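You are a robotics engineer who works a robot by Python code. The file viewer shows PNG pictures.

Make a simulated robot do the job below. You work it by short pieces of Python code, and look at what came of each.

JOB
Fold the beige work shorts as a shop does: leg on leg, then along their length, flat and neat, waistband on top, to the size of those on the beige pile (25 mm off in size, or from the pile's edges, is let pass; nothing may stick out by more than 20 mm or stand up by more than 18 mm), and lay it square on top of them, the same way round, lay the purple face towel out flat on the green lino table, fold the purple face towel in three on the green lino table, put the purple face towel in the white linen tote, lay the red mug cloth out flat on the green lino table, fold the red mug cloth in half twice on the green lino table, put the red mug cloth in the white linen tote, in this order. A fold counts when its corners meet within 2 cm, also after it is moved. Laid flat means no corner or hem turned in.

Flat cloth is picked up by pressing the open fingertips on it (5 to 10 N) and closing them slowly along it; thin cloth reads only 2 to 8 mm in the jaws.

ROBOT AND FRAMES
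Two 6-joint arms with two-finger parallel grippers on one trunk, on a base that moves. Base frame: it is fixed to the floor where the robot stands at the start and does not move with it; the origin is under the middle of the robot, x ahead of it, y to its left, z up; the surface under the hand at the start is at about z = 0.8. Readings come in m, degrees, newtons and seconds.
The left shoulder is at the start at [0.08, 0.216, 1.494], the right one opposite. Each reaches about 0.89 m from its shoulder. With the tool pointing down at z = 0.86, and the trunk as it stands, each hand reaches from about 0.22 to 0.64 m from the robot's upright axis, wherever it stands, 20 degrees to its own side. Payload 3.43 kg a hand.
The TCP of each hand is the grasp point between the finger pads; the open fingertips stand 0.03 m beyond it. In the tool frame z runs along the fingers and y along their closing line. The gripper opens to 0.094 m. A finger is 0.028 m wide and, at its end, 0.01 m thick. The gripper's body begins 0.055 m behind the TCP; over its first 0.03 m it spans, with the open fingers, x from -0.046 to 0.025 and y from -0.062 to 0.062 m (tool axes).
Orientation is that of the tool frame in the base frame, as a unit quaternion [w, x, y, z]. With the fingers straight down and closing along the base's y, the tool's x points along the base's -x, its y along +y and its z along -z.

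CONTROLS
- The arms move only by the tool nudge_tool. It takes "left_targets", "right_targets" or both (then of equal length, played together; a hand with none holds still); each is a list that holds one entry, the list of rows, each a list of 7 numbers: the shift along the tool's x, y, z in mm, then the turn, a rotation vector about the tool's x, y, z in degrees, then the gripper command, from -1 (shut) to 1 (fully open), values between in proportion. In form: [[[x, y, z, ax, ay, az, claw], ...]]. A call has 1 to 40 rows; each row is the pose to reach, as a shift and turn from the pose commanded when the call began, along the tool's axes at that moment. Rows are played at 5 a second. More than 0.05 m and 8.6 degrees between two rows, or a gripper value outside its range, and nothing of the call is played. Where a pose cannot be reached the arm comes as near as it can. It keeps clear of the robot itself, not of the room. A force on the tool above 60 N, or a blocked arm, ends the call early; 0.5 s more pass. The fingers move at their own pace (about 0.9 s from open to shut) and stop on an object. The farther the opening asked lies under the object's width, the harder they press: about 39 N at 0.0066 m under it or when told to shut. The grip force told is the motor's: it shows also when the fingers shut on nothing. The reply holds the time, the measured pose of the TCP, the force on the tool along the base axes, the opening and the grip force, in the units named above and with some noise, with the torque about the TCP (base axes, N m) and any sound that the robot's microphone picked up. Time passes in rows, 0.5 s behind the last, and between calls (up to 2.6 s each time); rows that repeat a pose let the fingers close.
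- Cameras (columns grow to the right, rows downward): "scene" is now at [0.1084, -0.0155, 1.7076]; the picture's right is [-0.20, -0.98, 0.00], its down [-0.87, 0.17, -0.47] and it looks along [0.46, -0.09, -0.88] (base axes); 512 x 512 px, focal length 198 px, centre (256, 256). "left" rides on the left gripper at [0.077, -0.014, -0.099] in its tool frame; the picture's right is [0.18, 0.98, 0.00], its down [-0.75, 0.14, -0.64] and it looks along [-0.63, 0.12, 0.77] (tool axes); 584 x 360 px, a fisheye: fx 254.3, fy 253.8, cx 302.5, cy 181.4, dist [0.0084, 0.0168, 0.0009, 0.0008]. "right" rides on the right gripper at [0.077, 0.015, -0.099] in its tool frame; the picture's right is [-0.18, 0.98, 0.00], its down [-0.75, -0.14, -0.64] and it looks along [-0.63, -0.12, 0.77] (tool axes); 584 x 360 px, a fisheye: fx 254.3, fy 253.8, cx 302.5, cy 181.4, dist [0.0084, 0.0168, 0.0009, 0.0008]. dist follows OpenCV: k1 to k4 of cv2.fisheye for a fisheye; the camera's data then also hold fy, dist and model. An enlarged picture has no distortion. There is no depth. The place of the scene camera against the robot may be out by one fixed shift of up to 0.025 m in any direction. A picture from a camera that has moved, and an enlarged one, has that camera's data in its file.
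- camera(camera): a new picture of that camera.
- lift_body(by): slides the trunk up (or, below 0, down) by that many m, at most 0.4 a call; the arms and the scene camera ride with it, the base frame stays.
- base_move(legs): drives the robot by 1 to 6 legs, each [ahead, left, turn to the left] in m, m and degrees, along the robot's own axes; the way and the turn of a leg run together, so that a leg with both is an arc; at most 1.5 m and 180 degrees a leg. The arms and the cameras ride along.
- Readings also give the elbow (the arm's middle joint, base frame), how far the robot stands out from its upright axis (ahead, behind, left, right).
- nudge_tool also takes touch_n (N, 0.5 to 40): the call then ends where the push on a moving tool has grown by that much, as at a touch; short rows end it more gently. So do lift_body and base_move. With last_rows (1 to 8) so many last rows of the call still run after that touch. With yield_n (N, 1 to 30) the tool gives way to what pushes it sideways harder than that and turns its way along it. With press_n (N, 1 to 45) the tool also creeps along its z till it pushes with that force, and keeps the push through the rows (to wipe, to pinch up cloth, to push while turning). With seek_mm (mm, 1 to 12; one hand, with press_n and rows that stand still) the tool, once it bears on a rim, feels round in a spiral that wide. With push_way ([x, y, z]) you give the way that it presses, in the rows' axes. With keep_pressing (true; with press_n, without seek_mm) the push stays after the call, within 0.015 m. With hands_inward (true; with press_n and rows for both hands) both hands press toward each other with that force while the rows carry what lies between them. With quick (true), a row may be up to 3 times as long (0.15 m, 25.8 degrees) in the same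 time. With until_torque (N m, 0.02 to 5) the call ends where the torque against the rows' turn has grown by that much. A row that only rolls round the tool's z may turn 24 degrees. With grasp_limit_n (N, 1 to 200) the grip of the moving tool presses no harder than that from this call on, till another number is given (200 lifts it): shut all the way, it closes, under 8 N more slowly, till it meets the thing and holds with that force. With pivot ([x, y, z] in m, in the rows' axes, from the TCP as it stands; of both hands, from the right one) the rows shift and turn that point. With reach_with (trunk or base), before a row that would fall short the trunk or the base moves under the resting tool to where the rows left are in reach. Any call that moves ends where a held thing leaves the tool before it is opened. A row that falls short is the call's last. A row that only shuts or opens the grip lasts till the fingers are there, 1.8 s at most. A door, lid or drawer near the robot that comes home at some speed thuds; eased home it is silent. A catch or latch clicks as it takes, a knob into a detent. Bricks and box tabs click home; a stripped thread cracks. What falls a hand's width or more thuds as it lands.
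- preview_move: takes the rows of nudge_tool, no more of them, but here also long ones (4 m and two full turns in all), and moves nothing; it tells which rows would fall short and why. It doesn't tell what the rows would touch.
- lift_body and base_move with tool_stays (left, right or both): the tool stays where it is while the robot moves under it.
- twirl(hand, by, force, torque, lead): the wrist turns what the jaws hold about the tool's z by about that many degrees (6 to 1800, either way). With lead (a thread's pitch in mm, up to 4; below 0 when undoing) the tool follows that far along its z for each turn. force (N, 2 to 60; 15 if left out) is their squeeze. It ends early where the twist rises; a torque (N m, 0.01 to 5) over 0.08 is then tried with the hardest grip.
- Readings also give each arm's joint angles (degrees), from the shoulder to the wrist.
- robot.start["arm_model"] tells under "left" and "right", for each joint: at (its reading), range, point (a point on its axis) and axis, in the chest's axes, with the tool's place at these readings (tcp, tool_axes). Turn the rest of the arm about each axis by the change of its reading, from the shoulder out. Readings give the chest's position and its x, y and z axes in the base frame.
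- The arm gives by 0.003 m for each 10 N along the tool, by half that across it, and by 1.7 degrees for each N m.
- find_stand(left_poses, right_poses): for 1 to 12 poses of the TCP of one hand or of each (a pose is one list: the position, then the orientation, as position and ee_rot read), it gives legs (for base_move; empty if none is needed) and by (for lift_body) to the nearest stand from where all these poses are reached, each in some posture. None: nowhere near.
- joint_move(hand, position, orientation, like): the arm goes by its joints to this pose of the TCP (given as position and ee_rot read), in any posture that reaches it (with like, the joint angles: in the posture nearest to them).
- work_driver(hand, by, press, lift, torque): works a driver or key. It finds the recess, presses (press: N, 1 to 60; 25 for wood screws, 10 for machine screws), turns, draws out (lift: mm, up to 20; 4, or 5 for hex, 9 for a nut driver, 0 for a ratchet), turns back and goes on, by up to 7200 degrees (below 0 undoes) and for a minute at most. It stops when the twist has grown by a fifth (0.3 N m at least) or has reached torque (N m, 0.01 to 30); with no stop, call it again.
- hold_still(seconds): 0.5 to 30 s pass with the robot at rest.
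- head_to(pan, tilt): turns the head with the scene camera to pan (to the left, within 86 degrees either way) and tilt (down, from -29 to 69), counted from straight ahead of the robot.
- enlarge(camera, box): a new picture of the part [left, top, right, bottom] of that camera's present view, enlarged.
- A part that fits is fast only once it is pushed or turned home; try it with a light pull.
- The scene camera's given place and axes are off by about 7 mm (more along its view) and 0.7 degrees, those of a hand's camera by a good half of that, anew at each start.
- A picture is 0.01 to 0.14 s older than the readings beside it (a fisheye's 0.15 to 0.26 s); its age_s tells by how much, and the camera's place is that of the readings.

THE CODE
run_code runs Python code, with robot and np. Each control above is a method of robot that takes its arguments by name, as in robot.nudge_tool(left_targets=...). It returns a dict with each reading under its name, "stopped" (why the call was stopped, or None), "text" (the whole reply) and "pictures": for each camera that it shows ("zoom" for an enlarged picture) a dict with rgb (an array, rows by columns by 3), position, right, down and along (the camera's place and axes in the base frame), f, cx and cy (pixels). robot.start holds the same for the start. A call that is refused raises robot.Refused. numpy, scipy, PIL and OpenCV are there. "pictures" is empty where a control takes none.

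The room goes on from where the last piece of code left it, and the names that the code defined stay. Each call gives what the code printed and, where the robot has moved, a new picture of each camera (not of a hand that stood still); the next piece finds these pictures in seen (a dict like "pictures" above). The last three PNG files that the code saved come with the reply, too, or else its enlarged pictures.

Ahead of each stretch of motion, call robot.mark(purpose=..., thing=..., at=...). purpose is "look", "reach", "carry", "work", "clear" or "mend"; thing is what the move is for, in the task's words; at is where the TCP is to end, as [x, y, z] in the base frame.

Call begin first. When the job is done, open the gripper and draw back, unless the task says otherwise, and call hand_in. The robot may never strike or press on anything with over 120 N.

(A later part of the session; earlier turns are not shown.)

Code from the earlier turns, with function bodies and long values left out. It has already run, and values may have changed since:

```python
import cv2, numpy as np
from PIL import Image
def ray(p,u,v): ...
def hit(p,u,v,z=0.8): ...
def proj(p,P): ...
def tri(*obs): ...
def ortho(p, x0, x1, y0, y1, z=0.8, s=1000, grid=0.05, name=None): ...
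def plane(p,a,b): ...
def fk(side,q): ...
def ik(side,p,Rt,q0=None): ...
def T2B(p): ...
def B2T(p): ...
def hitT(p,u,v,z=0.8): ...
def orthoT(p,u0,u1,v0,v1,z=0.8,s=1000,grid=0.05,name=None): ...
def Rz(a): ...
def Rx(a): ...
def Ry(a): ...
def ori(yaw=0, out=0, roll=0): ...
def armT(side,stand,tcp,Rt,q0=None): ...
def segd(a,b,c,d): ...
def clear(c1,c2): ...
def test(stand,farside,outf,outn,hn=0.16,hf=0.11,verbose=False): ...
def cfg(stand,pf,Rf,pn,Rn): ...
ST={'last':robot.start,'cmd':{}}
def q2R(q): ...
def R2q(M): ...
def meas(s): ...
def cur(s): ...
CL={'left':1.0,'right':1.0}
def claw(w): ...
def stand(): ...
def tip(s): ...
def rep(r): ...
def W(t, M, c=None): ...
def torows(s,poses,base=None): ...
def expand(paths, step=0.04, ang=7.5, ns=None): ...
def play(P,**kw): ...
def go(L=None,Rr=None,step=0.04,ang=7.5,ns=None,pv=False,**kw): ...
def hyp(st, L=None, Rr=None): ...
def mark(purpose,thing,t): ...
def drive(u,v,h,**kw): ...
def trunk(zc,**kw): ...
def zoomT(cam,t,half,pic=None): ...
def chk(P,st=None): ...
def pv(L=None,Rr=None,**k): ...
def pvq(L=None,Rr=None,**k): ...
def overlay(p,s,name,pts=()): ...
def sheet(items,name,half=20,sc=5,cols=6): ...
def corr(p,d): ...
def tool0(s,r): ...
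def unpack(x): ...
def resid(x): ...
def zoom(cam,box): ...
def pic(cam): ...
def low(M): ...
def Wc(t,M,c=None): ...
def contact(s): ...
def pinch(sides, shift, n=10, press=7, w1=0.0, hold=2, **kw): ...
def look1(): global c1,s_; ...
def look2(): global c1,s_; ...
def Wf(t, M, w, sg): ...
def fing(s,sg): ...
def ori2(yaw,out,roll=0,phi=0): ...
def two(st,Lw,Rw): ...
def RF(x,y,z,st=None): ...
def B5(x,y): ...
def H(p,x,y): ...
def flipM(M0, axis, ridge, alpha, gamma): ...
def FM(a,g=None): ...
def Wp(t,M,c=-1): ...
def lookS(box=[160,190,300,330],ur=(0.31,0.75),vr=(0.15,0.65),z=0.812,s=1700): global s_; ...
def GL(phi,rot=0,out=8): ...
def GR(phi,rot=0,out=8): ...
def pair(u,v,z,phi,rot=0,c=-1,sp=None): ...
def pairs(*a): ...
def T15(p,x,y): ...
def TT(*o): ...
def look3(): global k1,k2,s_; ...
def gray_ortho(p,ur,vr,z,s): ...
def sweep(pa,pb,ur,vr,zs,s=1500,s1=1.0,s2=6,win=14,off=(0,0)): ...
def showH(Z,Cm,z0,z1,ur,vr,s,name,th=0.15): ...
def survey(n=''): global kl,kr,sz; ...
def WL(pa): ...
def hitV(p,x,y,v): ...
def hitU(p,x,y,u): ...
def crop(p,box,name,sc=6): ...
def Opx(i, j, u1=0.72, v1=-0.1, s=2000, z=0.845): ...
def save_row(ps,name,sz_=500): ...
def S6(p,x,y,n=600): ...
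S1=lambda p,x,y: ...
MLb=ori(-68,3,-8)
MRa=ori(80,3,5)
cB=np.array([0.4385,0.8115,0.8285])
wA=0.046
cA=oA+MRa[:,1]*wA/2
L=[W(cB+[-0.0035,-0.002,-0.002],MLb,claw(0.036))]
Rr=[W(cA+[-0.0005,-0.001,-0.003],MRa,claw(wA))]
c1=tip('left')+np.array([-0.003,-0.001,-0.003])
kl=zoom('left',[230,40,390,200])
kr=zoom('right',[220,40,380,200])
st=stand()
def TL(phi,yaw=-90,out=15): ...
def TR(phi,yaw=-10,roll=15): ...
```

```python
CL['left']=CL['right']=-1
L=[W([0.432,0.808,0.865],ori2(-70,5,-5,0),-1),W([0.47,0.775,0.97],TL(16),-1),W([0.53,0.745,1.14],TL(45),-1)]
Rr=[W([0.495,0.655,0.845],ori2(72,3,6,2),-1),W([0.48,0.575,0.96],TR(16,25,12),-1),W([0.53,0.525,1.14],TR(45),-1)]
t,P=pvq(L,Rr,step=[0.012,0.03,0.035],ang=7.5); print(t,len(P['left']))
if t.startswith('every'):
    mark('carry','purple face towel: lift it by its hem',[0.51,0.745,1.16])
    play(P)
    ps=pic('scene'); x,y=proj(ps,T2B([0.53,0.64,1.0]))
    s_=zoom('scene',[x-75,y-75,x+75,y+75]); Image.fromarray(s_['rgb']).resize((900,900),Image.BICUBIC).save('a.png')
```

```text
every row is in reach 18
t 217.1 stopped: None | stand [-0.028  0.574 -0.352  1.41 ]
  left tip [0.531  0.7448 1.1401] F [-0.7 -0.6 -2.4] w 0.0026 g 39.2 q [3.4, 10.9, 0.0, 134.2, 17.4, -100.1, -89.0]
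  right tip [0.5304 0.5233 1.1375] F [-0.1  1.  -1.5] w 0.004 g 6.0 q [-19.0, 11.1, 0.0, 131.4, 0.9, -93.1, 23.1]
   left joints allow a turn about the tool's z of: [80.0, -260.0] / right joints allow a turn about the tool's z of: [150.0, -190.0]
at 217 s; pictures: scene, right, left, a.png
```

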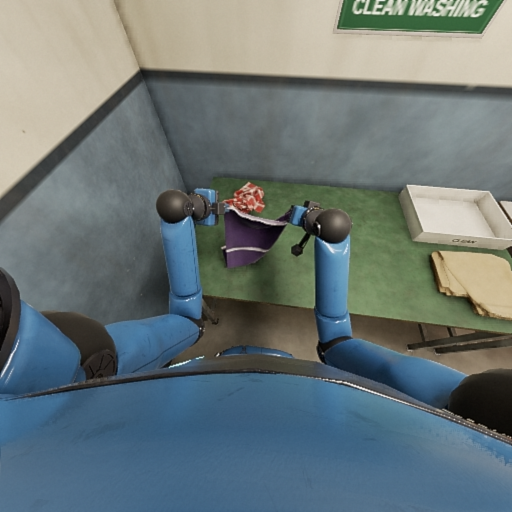

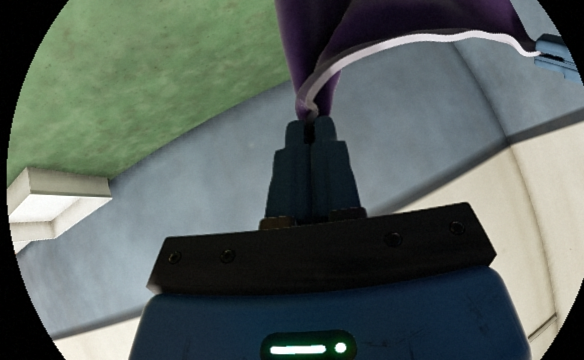

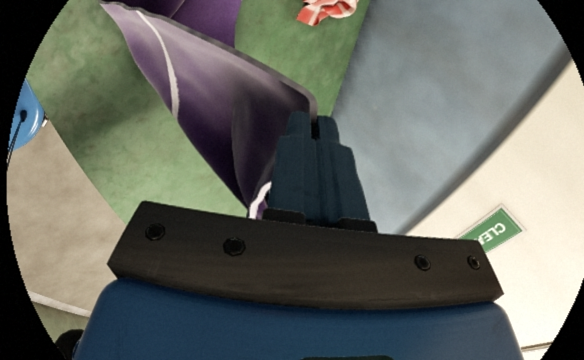

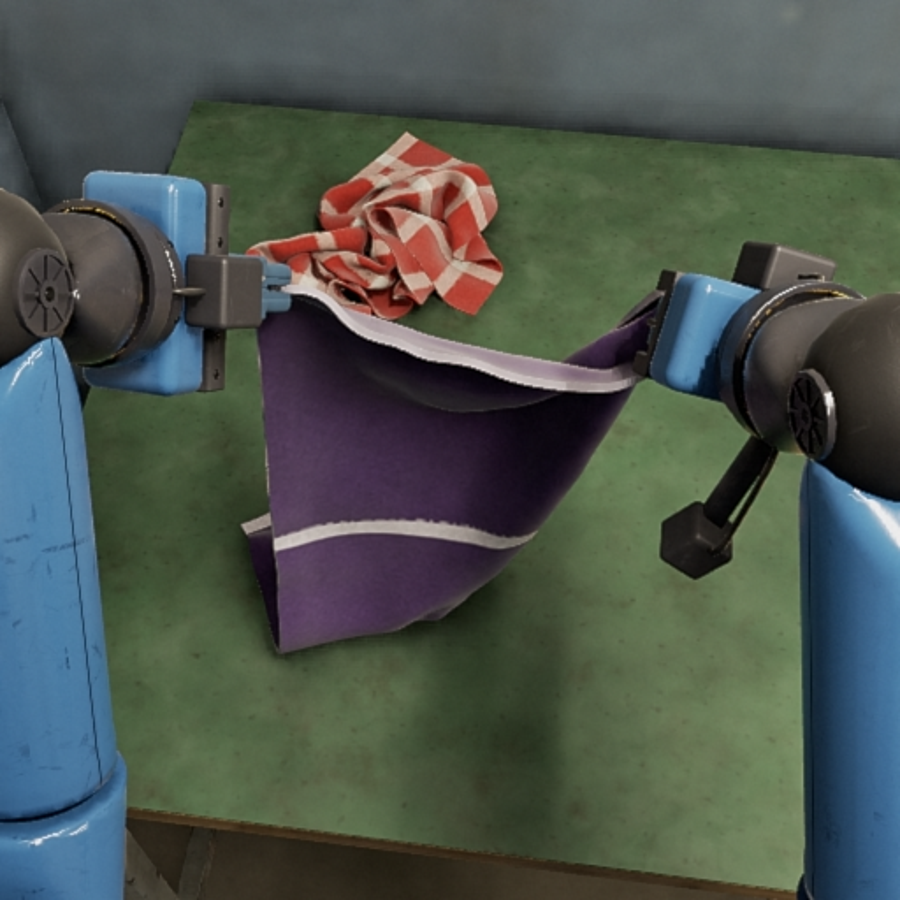

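```python
print(ST['last']['text'][:900])
kr=zoom('right',[260,60,360,160]); kl=zoom('left',[230,70,370,210]); 
s2=zoom('scene',[272,195,312,235])
save_row([kr,s2],'a.png',700)
```

```text
clock: 217.1
left_position: [0.7324, 0.539, 1.1606]
left_ee_rot: [0.38, 0.776, 0.488, 0.121]
left_force: [-0.9, -0.3, -2.4]
left_ft_torque: [0.16, -0.32, 0.0]
left_gripper_width: 0.0026
left_grip_force: 39.2
left_joint angles: [3.4, 10.9, 0.0, 134.2, 17.4, -100.1, -89.0]
left_elbow: [0.414, 0.696, 1.061]
right_position: [0.6519, 0.3161, 1.1571]
right_ee_rot: [0.408, 0.185, 0.89, 0.087]
right_force: [0.3, 1.0, -1.5]
right_ft_torque: [0.08, -0.24, -0.24]
right_gripper_width: 0.004
right_grip_force: 6.0
right_joint angles: [-19.0, 11.1, 0.0, 131.4, 0.9, -93.1, 23.1]
right_elbow: [0.273, 0.3191, 1.062]
left joints allow a turn about the tool's z of: [80.0, -260.0]
right joints allow a turn about the tool's z of: [150.0, -190.0]
trunk travel left (down, up): [-0.742, 0.098]
robot x, y, heading: [0.161, 0.5524, -19.9]
stands out: [0.57, 0.41, 0.32, 0.38]
chest position: [0.1656, 0.5501, 1.4102
at 219 s; pictures: a.png
```

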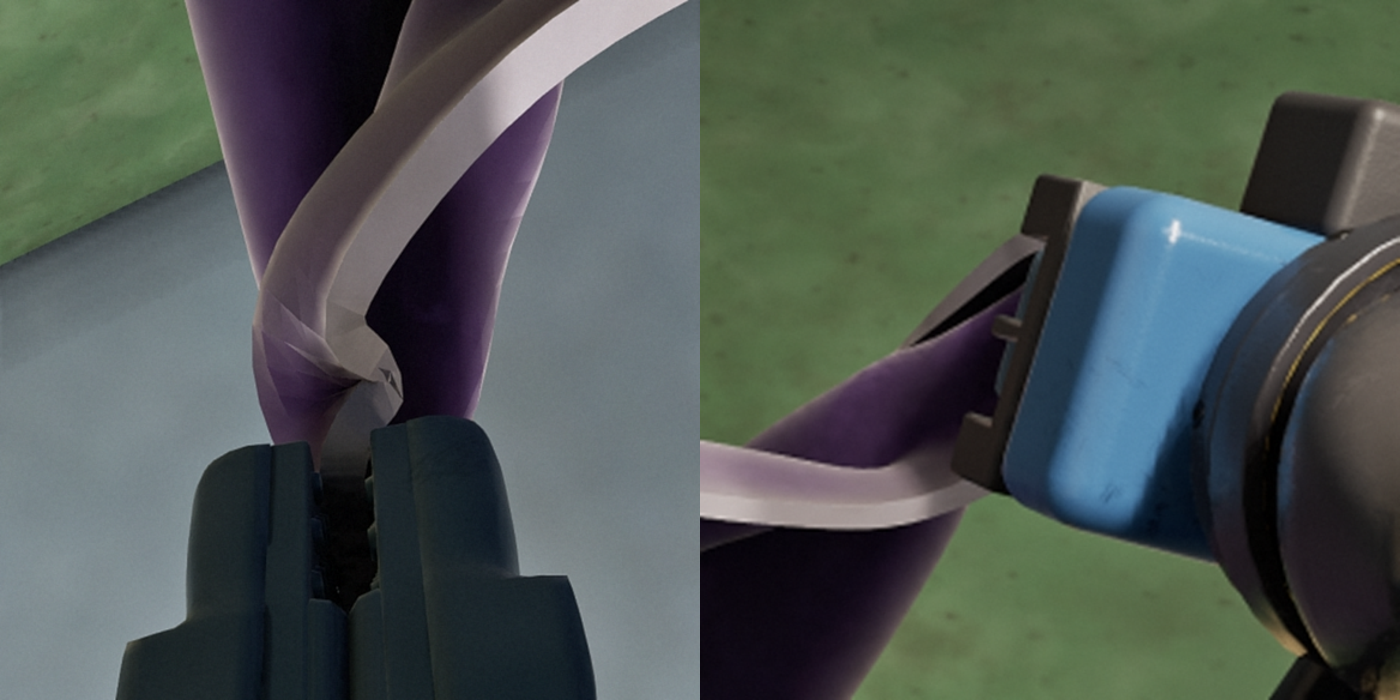

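```python
pl=pic('left'); pr=pic('right'); ps=pic('scene'); x,y=proj(ps,T2B([0.53,0.64,1.0]))
s_=zoom('scene',[x-75,y-75,x+75,y+75])
kl=zoom('left',[80,0,330,230]); save_row([s_,kl],'a.png',900)
```

```text
at 219 s; pictures: a.png
```

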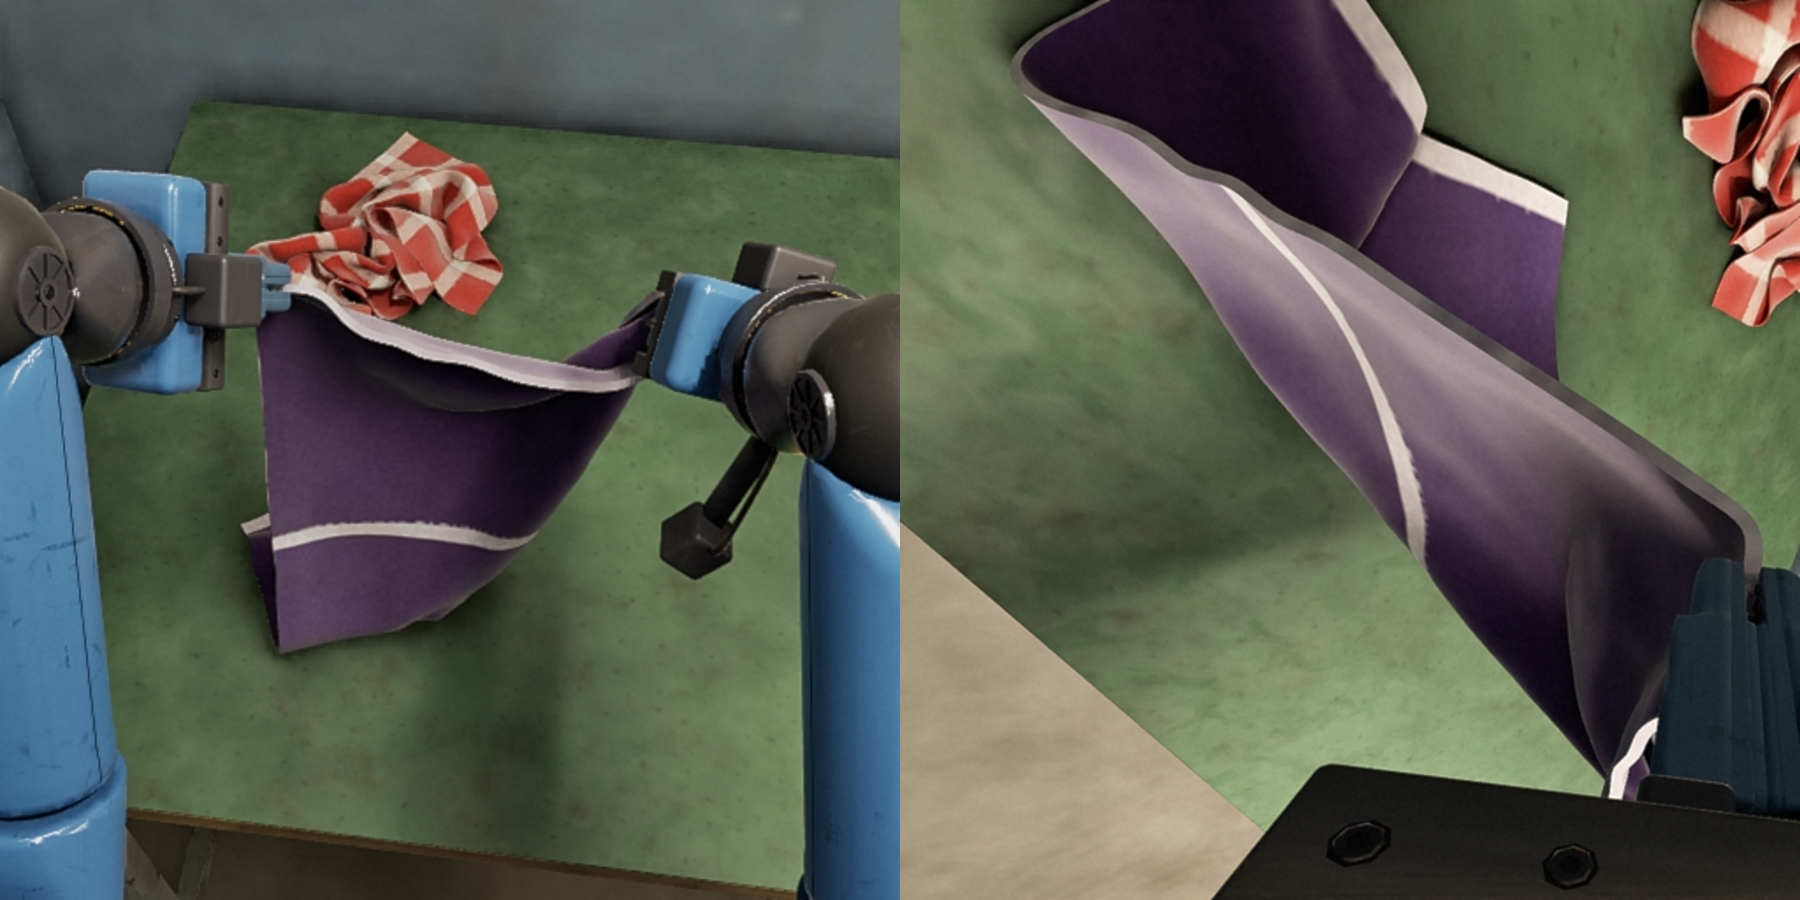

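```python
S9=lambda p,x,y:S6(p,x,y,900)
print('stripe L',TT(S9(s_,274,543),S9(kl,322,187)))
print('bend',TT(S9(s_,279,651),S9(kl,112,70)))
print('far R corner',hitT(*S9(kl,668,202),0.806))
print('far L corner',hitT(*S9(s_,240,526),0.806))
```

```text
stripe L (array([0.4995, 0.7662, 0.9178]), [[-0.9, 1.0], [4.4, 2.9]])
bend (array([0.4682, 0.7701, 0.812 ]), [[-0.2, 0.2], [0.8, 0.6]])
far R corner [0.6962 0.7287 0.806 ]
far L corner [0.5804 0.8242 0.806 ]
at 219 s; pictures: none, as the robot has not moved
```

```python
L=[W([0.60,0.72,1.25],TL(58,-90,20),-1)]
Rr=[W([0.60,0.485,1.25],TR(58,-45,25),-1)]
t,P=pvq(L,Rr,step=0.025,ang=6); print(t,len(P['left'])); chk(P)
if t.startswith('every'):
    mark('carry','purple face towel: lift it by its hem',[0.58,0.72,1.36])
    play(P,grasp_limit_n=38)
    trunk(1.50)
    ps=pic('scene'); x,y=proj(ps,T2B([0.6,0.6,1.15]))
    s_=zoom('scene',[x-100,y-100,x+100,y+100]); Image.fromarray(s_['rgb']).resize((900,900),Image.BICUBIC).save('a.png')
```

```text
every row is in reach 7
0 [   3.   13.  134.   18. -100.  -89.] 0.0 [-18.  12. 132.   3. -90.  26.] 0.0 clear 0.171 elb 1.07 1.06
1 [   3.   15.  133.   19. -100.  -89.] 0.0 [-16.  12. 132.   4. -87.  29.] 0.0 clear 0.176 elb 1.07 1.06
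2 [  3.  17. 133.  19. -99. -89.] 0.0 [-14.  12. 132.   6. -83.  32.] 0.0 clear 0.180 elb 1.07 1.06
3 [  3.  19. 132.  20. -98. -89.] 0.0 [-13.  12. 132.   7. -80.  36.] 0.0 clear 0.184 elb 1.08 1.06
4 [  3.  21. 131.  21. -98. -89.] 0.0 [-12.  13. 132.   8. -76.  39.] 0.0 clear 0.188 elb 1.09 1.06
5 [  2.  23. 130.  21. -97. -89.] 0.0 [-11.  13. 131.   9. -72.  43.] 0.0 clear 0.191 elb 1.09 1.07
6 [  2.  25. 129.  22. -96. -89.] 0.0 [-10.  14. 131.   9. -68.  47.] 0.0 clear 0.189 elb 1.10 1.07
t 220.7 stopped: None | stand [-0.028  0.574 -0.352  1.41 ]
  left tip [0.601  0.7208 1.2504] F [-0.8 -1.  -0.8] w 0.0026 g 38.8 q [2.3, 25.1, 0.0, 128.8, 21.8, -95.7, -88.7]
  right tip [0.6001 0.4828 1.247 ] F [ 1.   2.7 -2.3] w 0.004 g 5.7 q [-9.7, 13.1, 0.0, 130.6, 9.2, -67.1, 46.8]
   left joints allow a turn about the tool's z of: [80.0, -260.0] / right joints allow a turn about the tool's z of: [120.0, -220.0]
t 222.5 stopped: None | stand [-0.028  0.574 -0.352  1.5  ]
  left tip [0.6006 0.7207 1.3393] F [ 0.5 -1.   0.9] w 0.0026 g 38.3 q [2.3, 25.0, 0.0, 128.8, 21.8, -95.7, -88.7]
  right tip [0.6002 0.4832 1.3362] F [ 1.9  3.  -0.2] w 0.004 g 5.6 q [-9.7, 13.2, 0.0, 130.5, 9.2, -67.2, 46.8]
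at 223 s; pictures: scene, right, left, a.png
```

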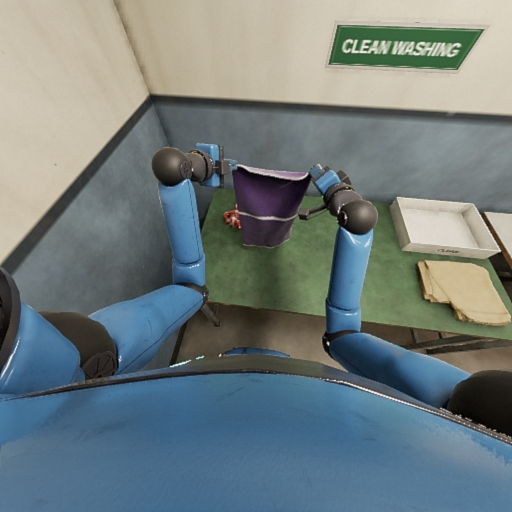

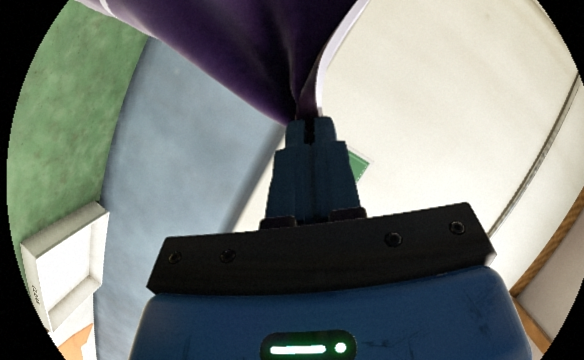

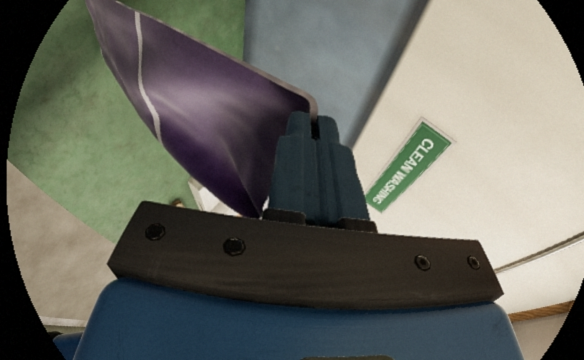

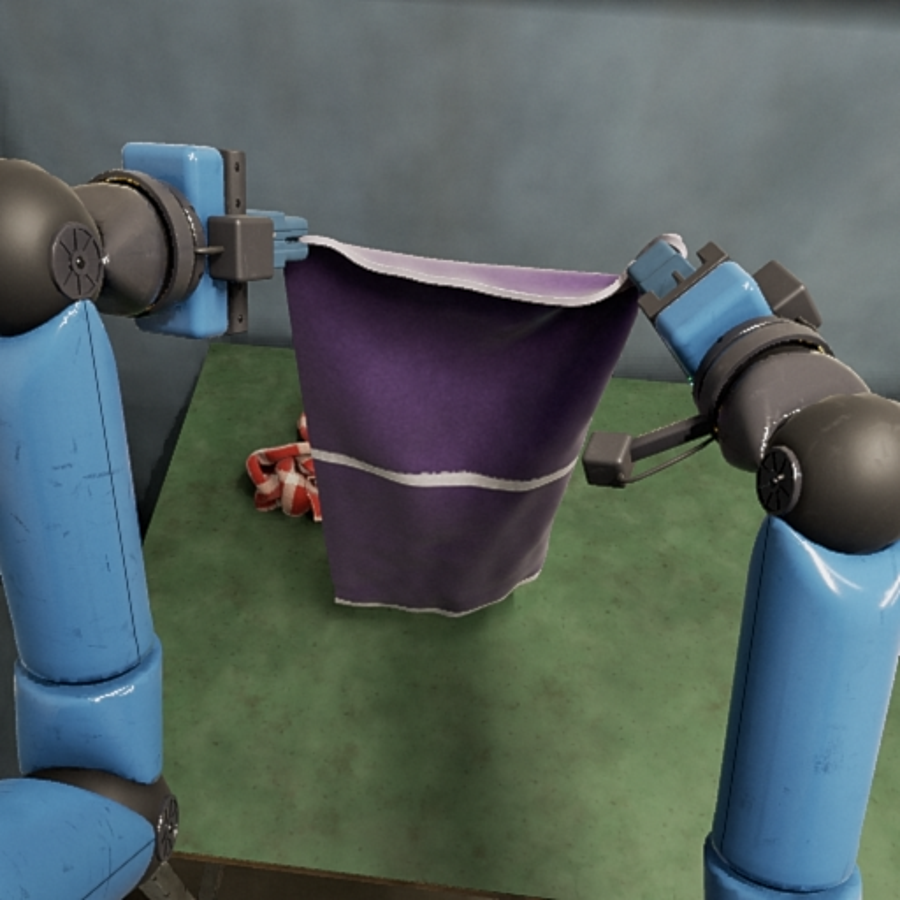

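```python
mark('carry','purple face towel: to the free middle of the table',[0.73,0.40,1.36])
drive(0.12,0.245,0)
st=stand(); vc=st[1]+0.01
def lay(u,z,phi,sep,yr,rr,ol,yl=-90): return W([u,vc+sep/2,z],TL(phi,yl,ol),-1),W([u,vc-sep/2,z],TR(phi,yr,rr),-1)
wp=[lay(0.925,1.325,62,0.24,-45,25,20),lay(0.88,1.28,57,0.24,-45,25,20),lay(0.66,1.07,38,0.243,-38,22,20),lay(0.47,0.885,22,0.247,-28,20,20),lay(0.405,0.83,16,0.25,-22,18,20)]
L=[w[0] for w in wp];Rr=[w[1] for w in wp]
t,P=pvq(L,Rr,step=[0.03,0.03,0.032,0.03,0.022]); print(t,len(P['left'])); chk(P)
ps=pic('scene'); x,y=proj(ps,T2B([0.75,0.28,1.15]))
s_=zoom('scene',[x-100,y-100,x+100,y+100]); Image.fromarray(s_['rgb']).resize((900,900),Image.BICUBIC).save('a.png')
```

```text
t 226.0 stopped: None | stand [ 0.124  0.244 -0.182  1.5  ]
  left tip [0.7514 0.393  1.3393] F [ 1.2 -1.  -0.6] w 0.0026 g 39.2 q [2.3, 25.0, 0.0, 128.9, 21.7, -95.8, -88.6]
  right tip [0.7524 0.1558 1.336 ] F [ 1.8  2.1 -1.5] w 0.004 g 5.9 q [-9.7, 13.3, 0.0, 130.5, 9.2, -67.4, 46.8]
every row is in reach 32
0 [  2.  27. 123.  21. -92. -90.] 0.0 [ -8.  16. 125.  11. -64.  45.] 0.0 clear 0.192 elb 1.19 1.16
1 [  1.  29. 117.  21. -88. -91.] 0.0 [ -7.  19. 119.  12. -61.  44.] 0.0 clear 0.192 elb 1.20 1.17
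2 [  1.  32. 111.  21. -83. -93.] 0.0 [ -6.  22. 113.  14. -57.  42.] 0.0 clear 0.192 elb 1.21 1.18
3 [  0.  34. 105.  20. -79. -94.] 0.0 [ -6.  25. 107.  15. -54.  40.] 0.0 clear 0.193 elb 1.22 1.19
4 [ -0.  37.  98.  21. -75. -95.] 0.0 [ -5.  28. 101.  17. -50.  38.] 0.0 clear 0.193 elb 1.23 1.20
5 [ -0.  40.  91.  21. -70. -97.] 0.0 [ -4.  32.  94.  19. -46.  35.] 0.0 clear 0.193 elb 1.25 1.21
6 [ -0.  38.  94.  21. -72. -96.] 0.0 [ -4.  29.  96.  18. -48.  36.] 0.0 clear 0.193 elb 1.24 1.20
7 [ -0.  35.  96.  20. -74. -96.] 0.0 [ -4.  26.  99.  17. -50.  37.] 0.0 clear 0.193 elb 1.23 1.19
8 [ -0.  33.  99.  20. -76. -95.] 0.0 [ -5.  24. 101.  17. -51.  38.] 0.0 clear 0.193 elb 1.22 1.18
9 [ -0.  29. 102.  20. -77. -94.] 0.0 [ -5.  20. 105.  17. -53.  38.] 0.0 clear 0.194 elb 1.20 1.17
10 [ -0.  26. 105.  20. -78. -94.] 0.0 [ -5.  17. 107.  16. -54.  38.] 0.0 clear 0.195 elb 1.19 1.16
11 [ -0.  22. 108.  20. -79. -93.] 0.0 [ -5.  13. 110.  16. -56.  38.] 0.0 clear 0.196 elb 1.18 1.16
12 [ -0.  19. 110.  20. -80. -93.] 0.0 [ -5.  10. 112.  16. -57.  38.] 0.0 clear 0.197 elb 1.17 1.15
13 [ -0.  15. 113.  20. -81. -93.] 0.0 [ -5.   6. 114.  15. -57.  38.] 0.0 clear 0.198 elb 1.16 1.14
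14 [ -0.  11. 115.  20. -81. -93.] 0.0 [ -6.   3. 116.  15. -58.  38.] 0.0 clear 0.199 elb 1.15 1.14
15 [ -0.   8. 116.  20. -81. -93.] 0.0 [ -6.  -1. 118.  15. -58.  38.] 0.0 clear 0.200 elb 1.15 1.14
16 [ -0.   4. 118.  20. -80. -93.] 0.0 [ -6.  -4. 119.  14. -58.  37.] 0.0 clear 0.200 elb 1.14 1.14
17 [ -0.   1. 119.  20. -80. -93.] 0.0 [ -7.  -7. 119.  14. -58.  37.] 0.0 clear 0.201 elb 1.14 1.14
18 [ -0.  -3. 119.  20. -79. -93.] 0.0 [ -7. -10. 120.  14. -57.  37.] 0.0 clear 0.201 elb 1.14 1.14
19 [ -0.  -6. 119.  20. -78. -94.] 0.0 [ -7. -13. 120.  14. -57.  36.] 0.0 clear 0.202 elb 1.14 1.14
20 [ -0.  -9. 119.  20. -76. -94.] 0.0 [ -8. -16. 120.  15. -56.  35.] 0.0 clear 0.202 elb 1.14 1.14
21 [ -0. -12. 119.  20. -75. -95.] 0.0 [ -8. -19. 119.  15. -55.  34.] 0.0 clear 0.203 elb 1.14 1.14
22 [ -0. -15. 118.  21. -73. -96.] 0.0 [ -8. -21. 118.  15. -54.  32.] 0.0 clear 0.203 elb 1.14 1.15
23 [ -0. -18. 117.  21. -71. -96.] 0.0 [ -9. -24. 117.  15. -52.  31.] 0.0 clear 0.204 elb 1.14 1.15
24 [ -0. -20. 116.  21. -70. -97.] 0.0 [ -9. -26. 116.  15. -51.  31.] 0.0 clear 0.204 elb 1.15 1.16
25 [ -0. -23. 115.  21. -68. -98.] 0.0 [-10. -28. 114.  16. -50.  30.] 0.0 clear 0.205 elb 1.15 1.16
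26 [ -0. -25. 113.  22. -66. -99.] 0.0 [-11. -29. 112.  16. -48.  29.] 0.0 clear 0.205 elb 1.16 1.17
27 [  -0.  -27.  111.   22.  -64. -100.] 0.0 [-12. -31. 110.  15. -46.  29.] 0.0 clear 0.205 elb 1.16 1.17
28 [  -0.  -28.  109.   22.  -63. -100.] 0.0 [-13. -31. 109.  15. -46.  28.] 0.0 clear 0.206 elb 1.16 1.17
29 [  -0.  -29.  108.   23.  -62. -101.] 0.0 [-14. -32. 107.  15. -46.  28.] 0.0 clear 0.206 elb 1.16 1.17
30 [   0.  -30.  106.   23.  -61. -102.] 0.0 [-15. -33. 106.  14. -46.  28.] 0.0 clear 0.206 elb 1.17 1.18
31 [   0.  -31.  104.   23.  -59. -102.] 0.0 [-17. -33. 104.  14. -45.  28.] 0.0 clear 0.207 elb 1.17 1.18
at 227 s; pictures: scene, right, left, a.png
```

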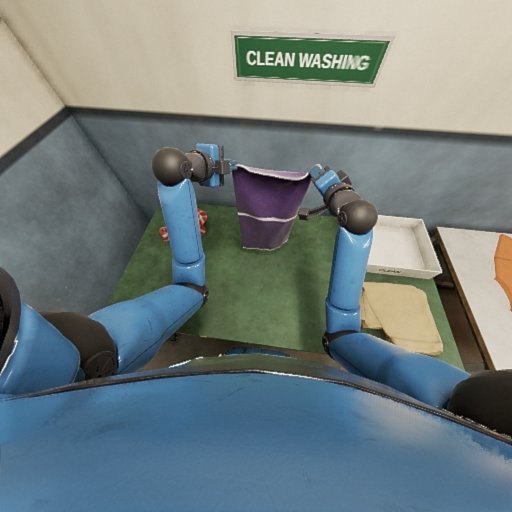

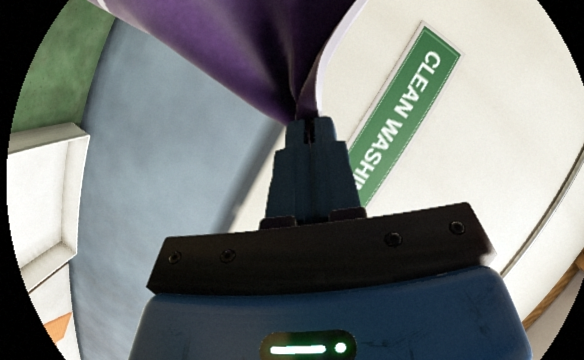

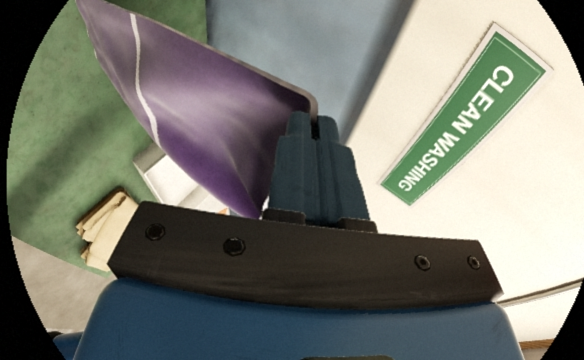

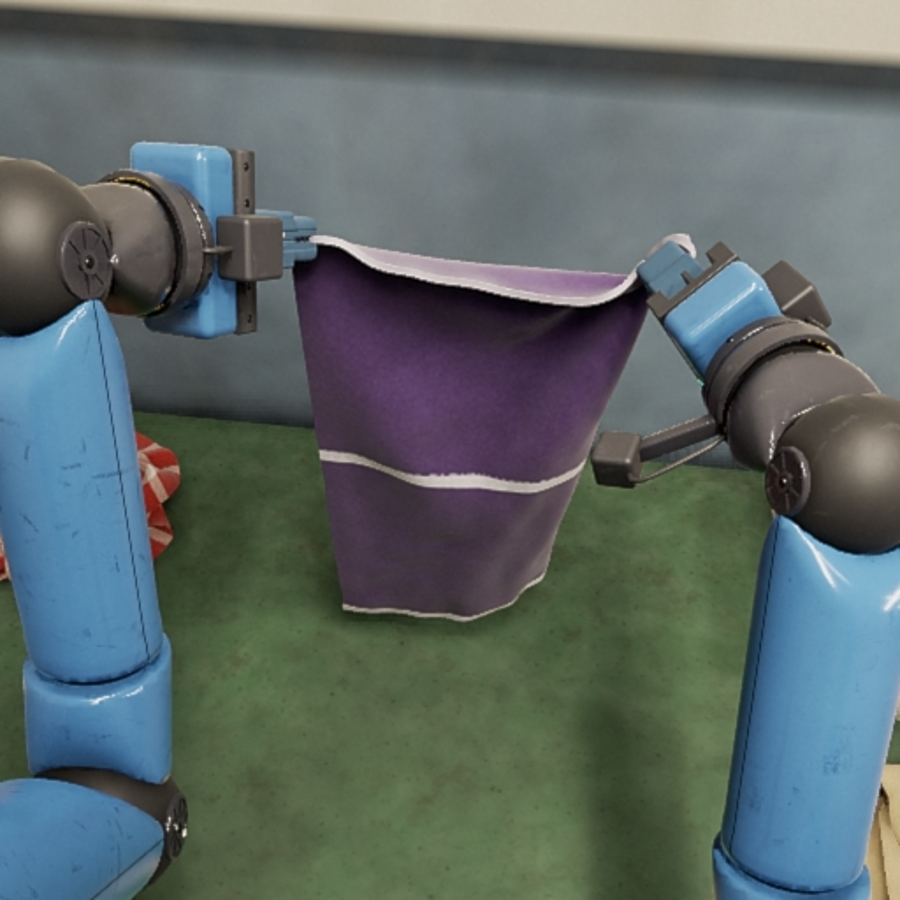

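```python
mark('work','purple face towel: lay it out flat',[0.40,0.38,0.86])
t,P=pvq(L,Rr,step=[0.022,0.022,0.03,0.03,0.022]); print(t,len(P['left']))
play(P)
ps=pic('scene'); x,y=proj(ps,T2B([0.62,0.26,0.8]))
s_=zoom('scene',[x-80,y-80,x+80,y+80]); orthoT(s_,0.30,0.95,0.0,0.52,0.806,s=1400,grid=0.05,name='a.png')
```

```text
every row is in reach 34
t 234.9 stopped: None | stand [ 0.123  0.247 -0.163  1.5  ]
  left tip [0.4046 0.3814 0.8298] F [ 1.1 -0.6  1.3] w 0.0026 g 39.3 q [0.0, -30.7, 0.0, 103.9, 23.3, -59.2, -102.2]
  right tip [0.4043 0.1301 0.8297] F [ 1.1  0.8 -0.2] w 0.004 g 4.9 q [-15.9, -33.4, 0.0, 104.2, 14.1, -45.4, 27.5]
   left joints allow a turn about the tool's z of: [70.0, -270.0] / right joints allow a turn about the tool's z of: [140.0, -200.0]
at 235 s; pictures: scene, right, left, a.png
```

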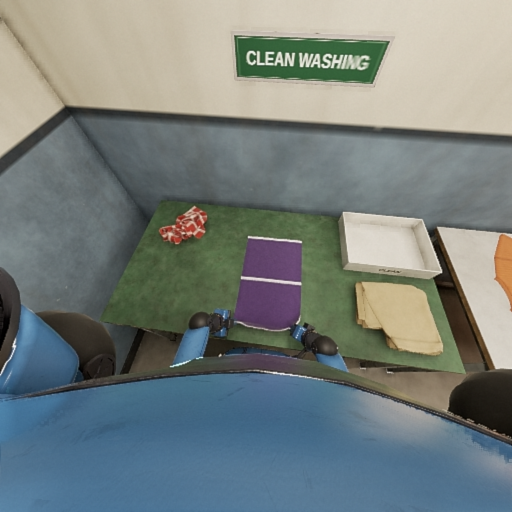

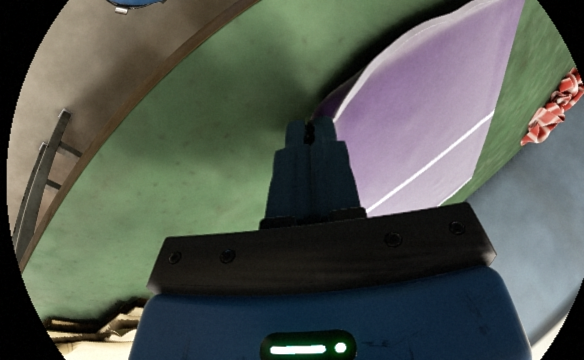

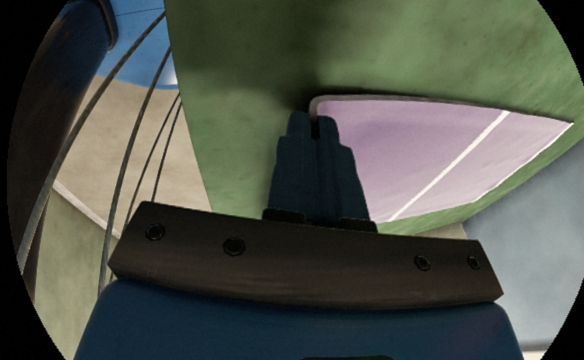

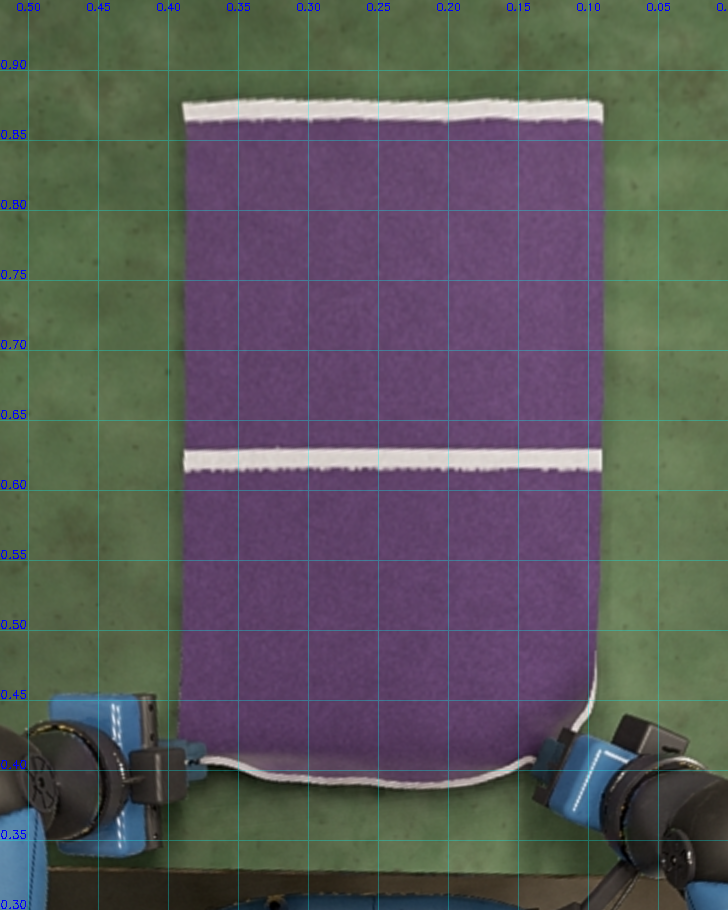

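```python
Ml=TL(8,-90,14); Mr=TR(8,-10,10)
L=[W([0.377,0.381,0.814],Ml,-1),W([0.369,0.384,0.815],Ml,claw(0.026)),W([0.369,0.384,0.815],Ml,claw(0.026)),W([0.342,0.395,0.817],Ml,claw(0.026)),W([0.345,0.40,0.865],Ml,claw(0.04))]
Rr=[W([0.381,0.126,0.813],Mr,-1),W([0.379,0.116,0.815],Mr,claw(0.026)),W([0.379,0.116,0.815],Mr,claw(0.026)),W([0.374,0.072,0.816],Mr,claw(0.026)),W([0.36,0.07,0.865],TR(8,10,5),claw(0.04))]
t,P=pvq(L,Rr,step=[0.011,0.005,0.01,0.012,0.02],ns=[0,2,2,0,0]); print(t,len(P['left'])); chk(P)
if t.startswith('every'):
    play(P,grasp_limit_n=200)
    ps=pic('scene'); x,y=proj(ps,T2B([0.62,0.26,0.8]))
    s_=zoom('scene',[x-80,y-80,x+80,y+80]); orthoT(s_,0.30,0.95,0.0,0.52,0.806,s=1400,grid=0.05,name='a.png')
```

```text
every row is in reach 15
0 [ -4. -30. 104.  20. -60. -96.] 0.0 [-17. -32. 104.  11. -51.  28.] 0.0 clear 0.202 elb 1.17 1.17
1 [ -7. -30. 104.  17. -62. -91.] 0.0 [-19. -31. 104.   9. -56.  28.] 0.0 clear 0.197 elb 1.17 1.17
2 [ -9. -30. 103.  14. -64. -87.] 0.0 [-22. -29. 103.   6. -61.  28.] 0.0 clear 0.192 elb 1.17 1.17
3 [ -9. -30. 103.  14. -63. -87.] 0.0 [-21. -29. 103.   7. -61.  27.] 0.0 clear 0.197 elb 1.17 1.17
4 [ -9. -31. 104.  14. -63. -87.] 0.0 [-19. -30. 104.   7. -62.  26.] 0.0 clear 0.201 elb 1.17 1.17
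5 [ -9. -31. 104.  14. -63. -87.] 0.0 [-18. -30. 104.   7. -62.  25.] 0.0 clear 0.205 elb 1.17 1.17
6 [ -9. -31. 104.  14. -63. -87.] 0.0 [-18. -30. 104.   7. -62.  25.] 0.0 clear 0.205 elb 1.17 1.17
7 [ -9. -31. 104.  14. -63. -87.] 0.0 [-18. -30. 104.   7. -62.  25.] 0.0 clear 0.205 elb 1.17 1.17
8 [ -8. -32. 104.  14. -63. -88.] 0.0 [-14. -31. 104.   8. -62.  20.] 0.0 clear 0.219 elb 1.17 1.17
9 [ -7. -33. 105.  15. -63. -89.] 0.0 [-10. -31. 104.   9. -62.  16.] 0.0 clear 0.233 elb 1.18 1.17
10 [ -6. -34. 106.  15. -62. -90.] 0.0 [ -5. -32. 105.  10. -63.  11.] 0.0 clear 0.247 elb 1.18 1.17
11 [ -5. -35. 106.  15. -62. -92.] 0.0 [ -1. -32. 105.  11. -64.   6.] 0.0 clear 0.261 elb 1.18 1.17
12 [ -4. -36. 110.  15. -65. -92.] 0.0 [ -3. -33. 109.   9. -67.   3.] 0.0 clear 0.261 elb 1.19 1.18
13 [ -3. -37. 113.  15. -68. -92.] 0.0 [ -6. -34. 113.   6. -70.   0.] 0.0 clear 0.260 elb 1.19 1.18
14 [ -3. -38. 116.  14. -70. -92.] 0.0 [ -9. -35. 116.   4. -74.  -3.] 0.0 clear 0.260 elb 1.19 1.18
t 238.5 stopped: None | stand [ 0.122  0.247 -0.163  1.5  ]
  left tip [0.3445 0.402  0.8649] F [-0.7 -1.1 -0.6] w 0.0403 g 0.1 q [-1.4, -37.9, 0.0, 116.3, 14.7, -70.5, -93.4]
  right tip [0.3591 0.0709 0.8657] F [ 0.3  0.2 -1.1] w 0.0403 g 0.0 q [-9.2, -35.2, 0.0, 116.6, 3.8, -73.7, -2.4]
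   left joints allow a turn about the tool's z of: [80.0, -260.0] / right joints allow a turn about the tool's z of: [170.0, -170.0]
at 239 s; pictures: scene, right, left, a.png
```

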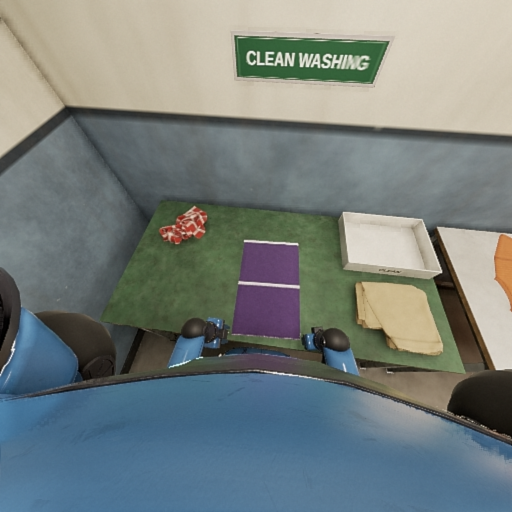

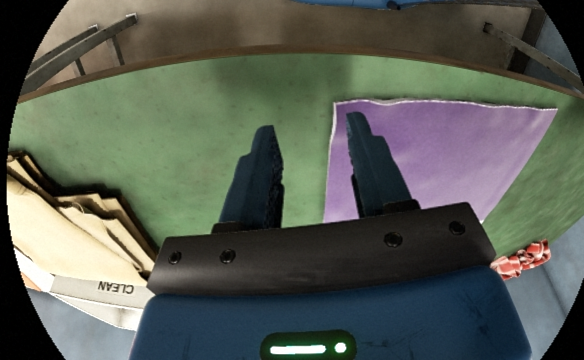

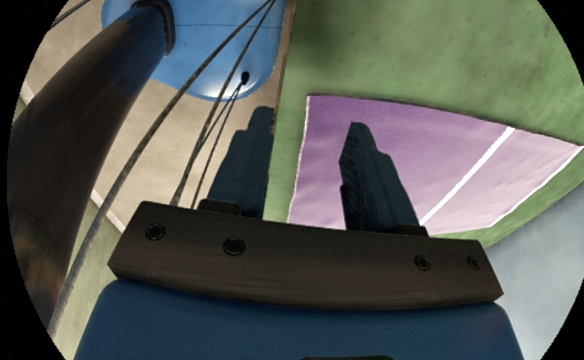

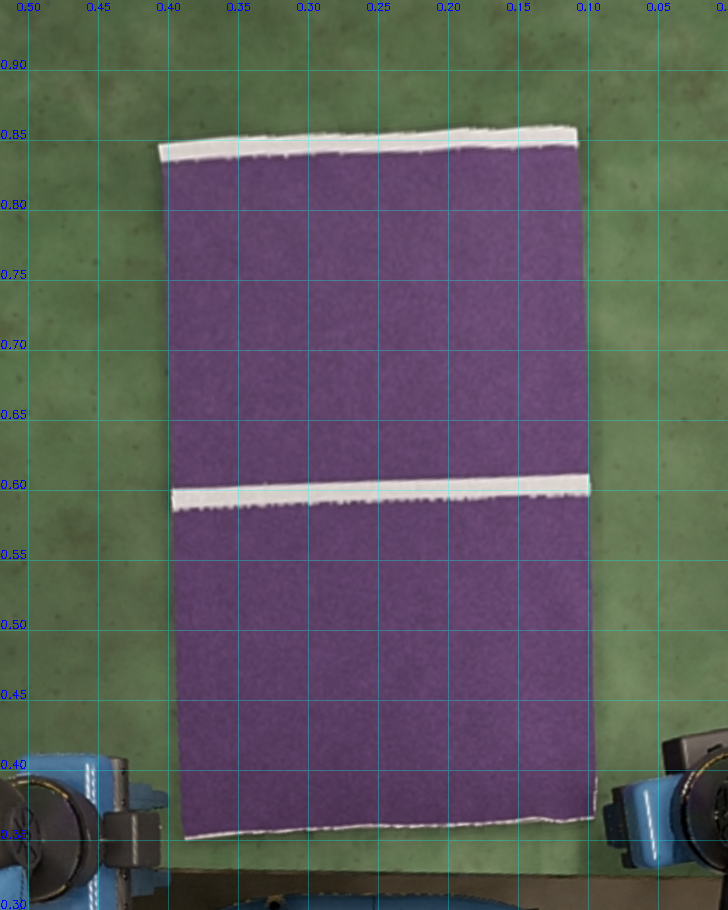

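```python
def corners(pts,z=0.805,half=0.03,name='a.png',s=7000,cols=2):
    ps=pic('scene'); ims=[]
    for u,v in pts:
        x,y=proj(ps,T2B([u,v,z])); k=zoom('scene',[x-17,y-17,x+17,y+17])
        u=round(u,2);v=round(v,2)
        orthoT(k,u-half,u+half,v-half,v+half,z,s=s,grid=0.01,name='t.png'); ims.append(np.array(Image.open('t.png').convert('RGB'))[:int(2*half*s)-1,:int(2*half*s)-1])
    import os; os.remove('t.png')
    rows=[np.hstack(ims[i:i+cols]) for i in range(0,len(ims),cols)]
    Image.fromarray(np.vstack(rows)).save(name)
corners([(0.848,0.407),(0.86,0.108),(0.351,0.388),(0.365,0.096)])
kl=zoom('left',[260,40,380,160]); kr=zoom('right',[290,50,410,170]); save_row([kl,kr],'b.png',600)
```

```text
at 239 s; pictures: a.png, b.png
```

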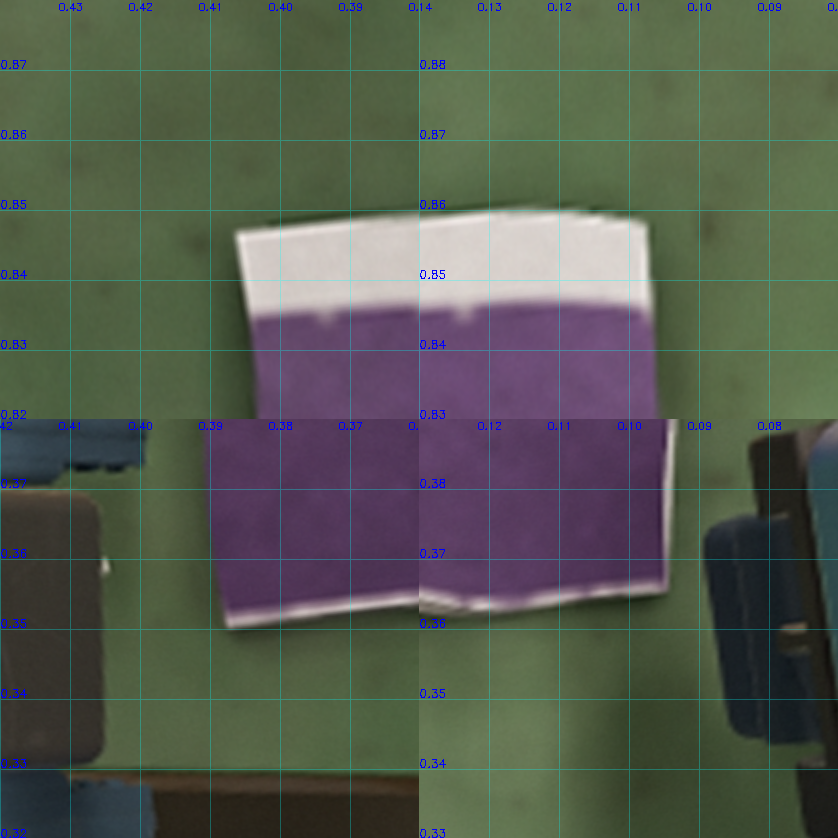

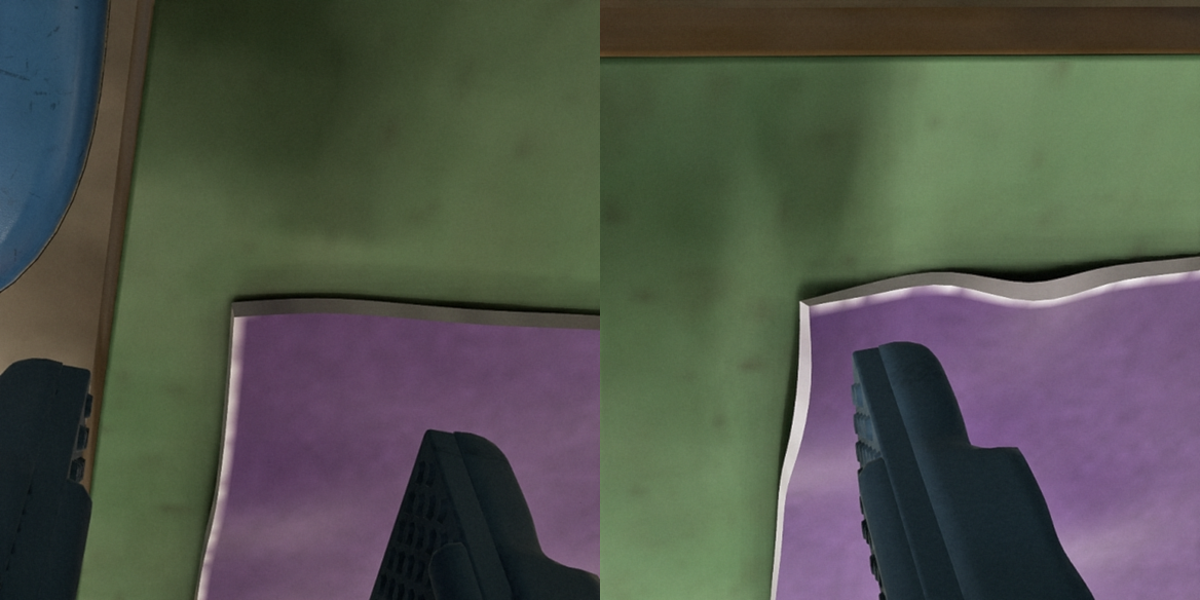

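```python
print(hitT(*S6(kl,233,317),0.806),hitT(*S6(kr,212,306),0.810))
NL=np.array([0.3515,0.3885,0]);NR=np.array([0.3645,0.0945,0]);FL=np.array([0.847,0.406,0]);FR=np.array([0.858,0.1075,0])
es=(FL+FR-NL-NR); es/=np.linalg.norm(es); ev=np.array([-es[1],es[0],0]); ang=np.degrees(np.arctan2(es[1],es[0])); print(ang)
Ml=GL(6,ang,3); Mr=GR(6,ang,3); w=0.036
Z=np.array([0,0,1.])
cl=NL+es*(w/2-0.003)-ev*0.0115; cr=NR+es*(w/2-0.004)+ev*0.0125
L=[W(cl+Z*0.85,Ml,claw(w)),W(cl+Z*0.818,Ml,claw(w))]
Rr=[W(cr+Z*0.85,Mr,claw(w)),W(cr+Z*0.818,Mr,claw(w))]
t,P=pvq(L,Rr,step=[0.04,0.016],ang=8.2); print(t,len(P['left'])); chk(P)
if t.startswith('every'):
    mark('reach','purple face towel: near corners',cl+Z*0.848)
    play(P)
    kl=zoom('left',[230,40,390,200]); kr=zoom('right',[220,40,380,200]); save_row([kl,kr],'a.png',700)
    print(fing('left',-1),fing('left',1),fing('right',1),fing('right',-1))
```

```text
[0.3526 0.3895 0.806 ] [0.3658 0.0958 0.81  ]
1.7663979705941015
every row is in reach 12
0 [ -6. -37. 116.  13. -70. -88.] 0.0 [-10. -34. 116.   4. -74.  -9.] 0.0 clear 0.252 elb 1.19 1.18
1 [ -9. -37. 116.  11. -70. -84.] 0.0 [-12. -34. 115.   3. -74. -16.] 0.0 clear 0.244 elb 1.19 1.18
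2 [-12. -36. 115.   9. -70. -81.] 0.0 [-13. -33. 115.   3. -74. -22.] 0.0 clear 0.236 elb 1.19 1.18
3 [-15. -35. 115.   8. -70. -77.] 0.0 [-15. -33. 114.   3. -74. -29.] 0.0 clear 0.228 elb 1.18 1.17
4 [-17. -35. 114.   6. -71. -74.] 0.0 [-16. -32. 114.   3. -75. -36.] 0.0 clear 0.220 elb 1.18 1.17
5 [-20. -34. 114.   5. -71. -71.] 0.0 [-18. -31. 113.   2. -75. -42.] 0.0 clear 0.212 elb 1.18 1.17
6 [-22. -33. 113.   3. -72. -68.] 0.0 [-19. -31. 113.   2. -75. -49.] 0.0 clear 0.204 elb 1.18 1.17
7 [-24. -32. 113.   2. -73. -65.] 0.0 [-20. -30. 112.   1. -75. -56.] 0.0 clear 0.196 elb 1.17 1.17
8 [-26. -31. 112.   1. -74. -63.] 0.0 [-22. -30. 111.   1. -75. -63.] 0.0 clear 0.188 elb 1.17 1.17
9 [-27. -30. 112.  -0. -75. -61.] 0.0 [-23. -29. 111.   1. -75. -69.] 0.0 clear 0.180 elb 1.17 1.17
10 [-27. -30. 108.  -0. -72. -61.] 0.0 [-23. -28. 108.   1. -73. -69.] 0.0 clear 0.180 elb 1.17 1.16
11 [-27. -29. 105.  -0. -69. -61.] 0.0 [-23. -28. 104.   1. -70. -69.] 0.0 clear 0.180 elb 1.16 1.16
t 241.4 stopped: None | stand [ 0.123  0.246 -0.163  1.5  ]
  left tip [0.3666 0.3787 0.818 ] F [ 1.2 -1.7  0.8] w 0.037 g 0.0 q [-27.3, -29.0, 0.0, 104.9, -0.4, -69.0, -60.6]
  right tip [0.3777 0.1083 0.818 ] F [ 0.4 -0.9  0.5] w 0.0373 g 0.1 q [-23.8, -27.6, 0.0, 104.1, 0.2, -70.0, -68.2]
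   left joints allow a turn about the tool's z of: [110.0, -230.0] / right joints allow a turn about the tool's z of: [240.0, -100.0]
[0.3478 0.3921 0.8153] [0.3846 0.3934 0.8193] [0.3596 0.0952 0.8155] [0.3967 0.0963 0.8194]
at 241 s; pictures: scene, right, left, a.png
```

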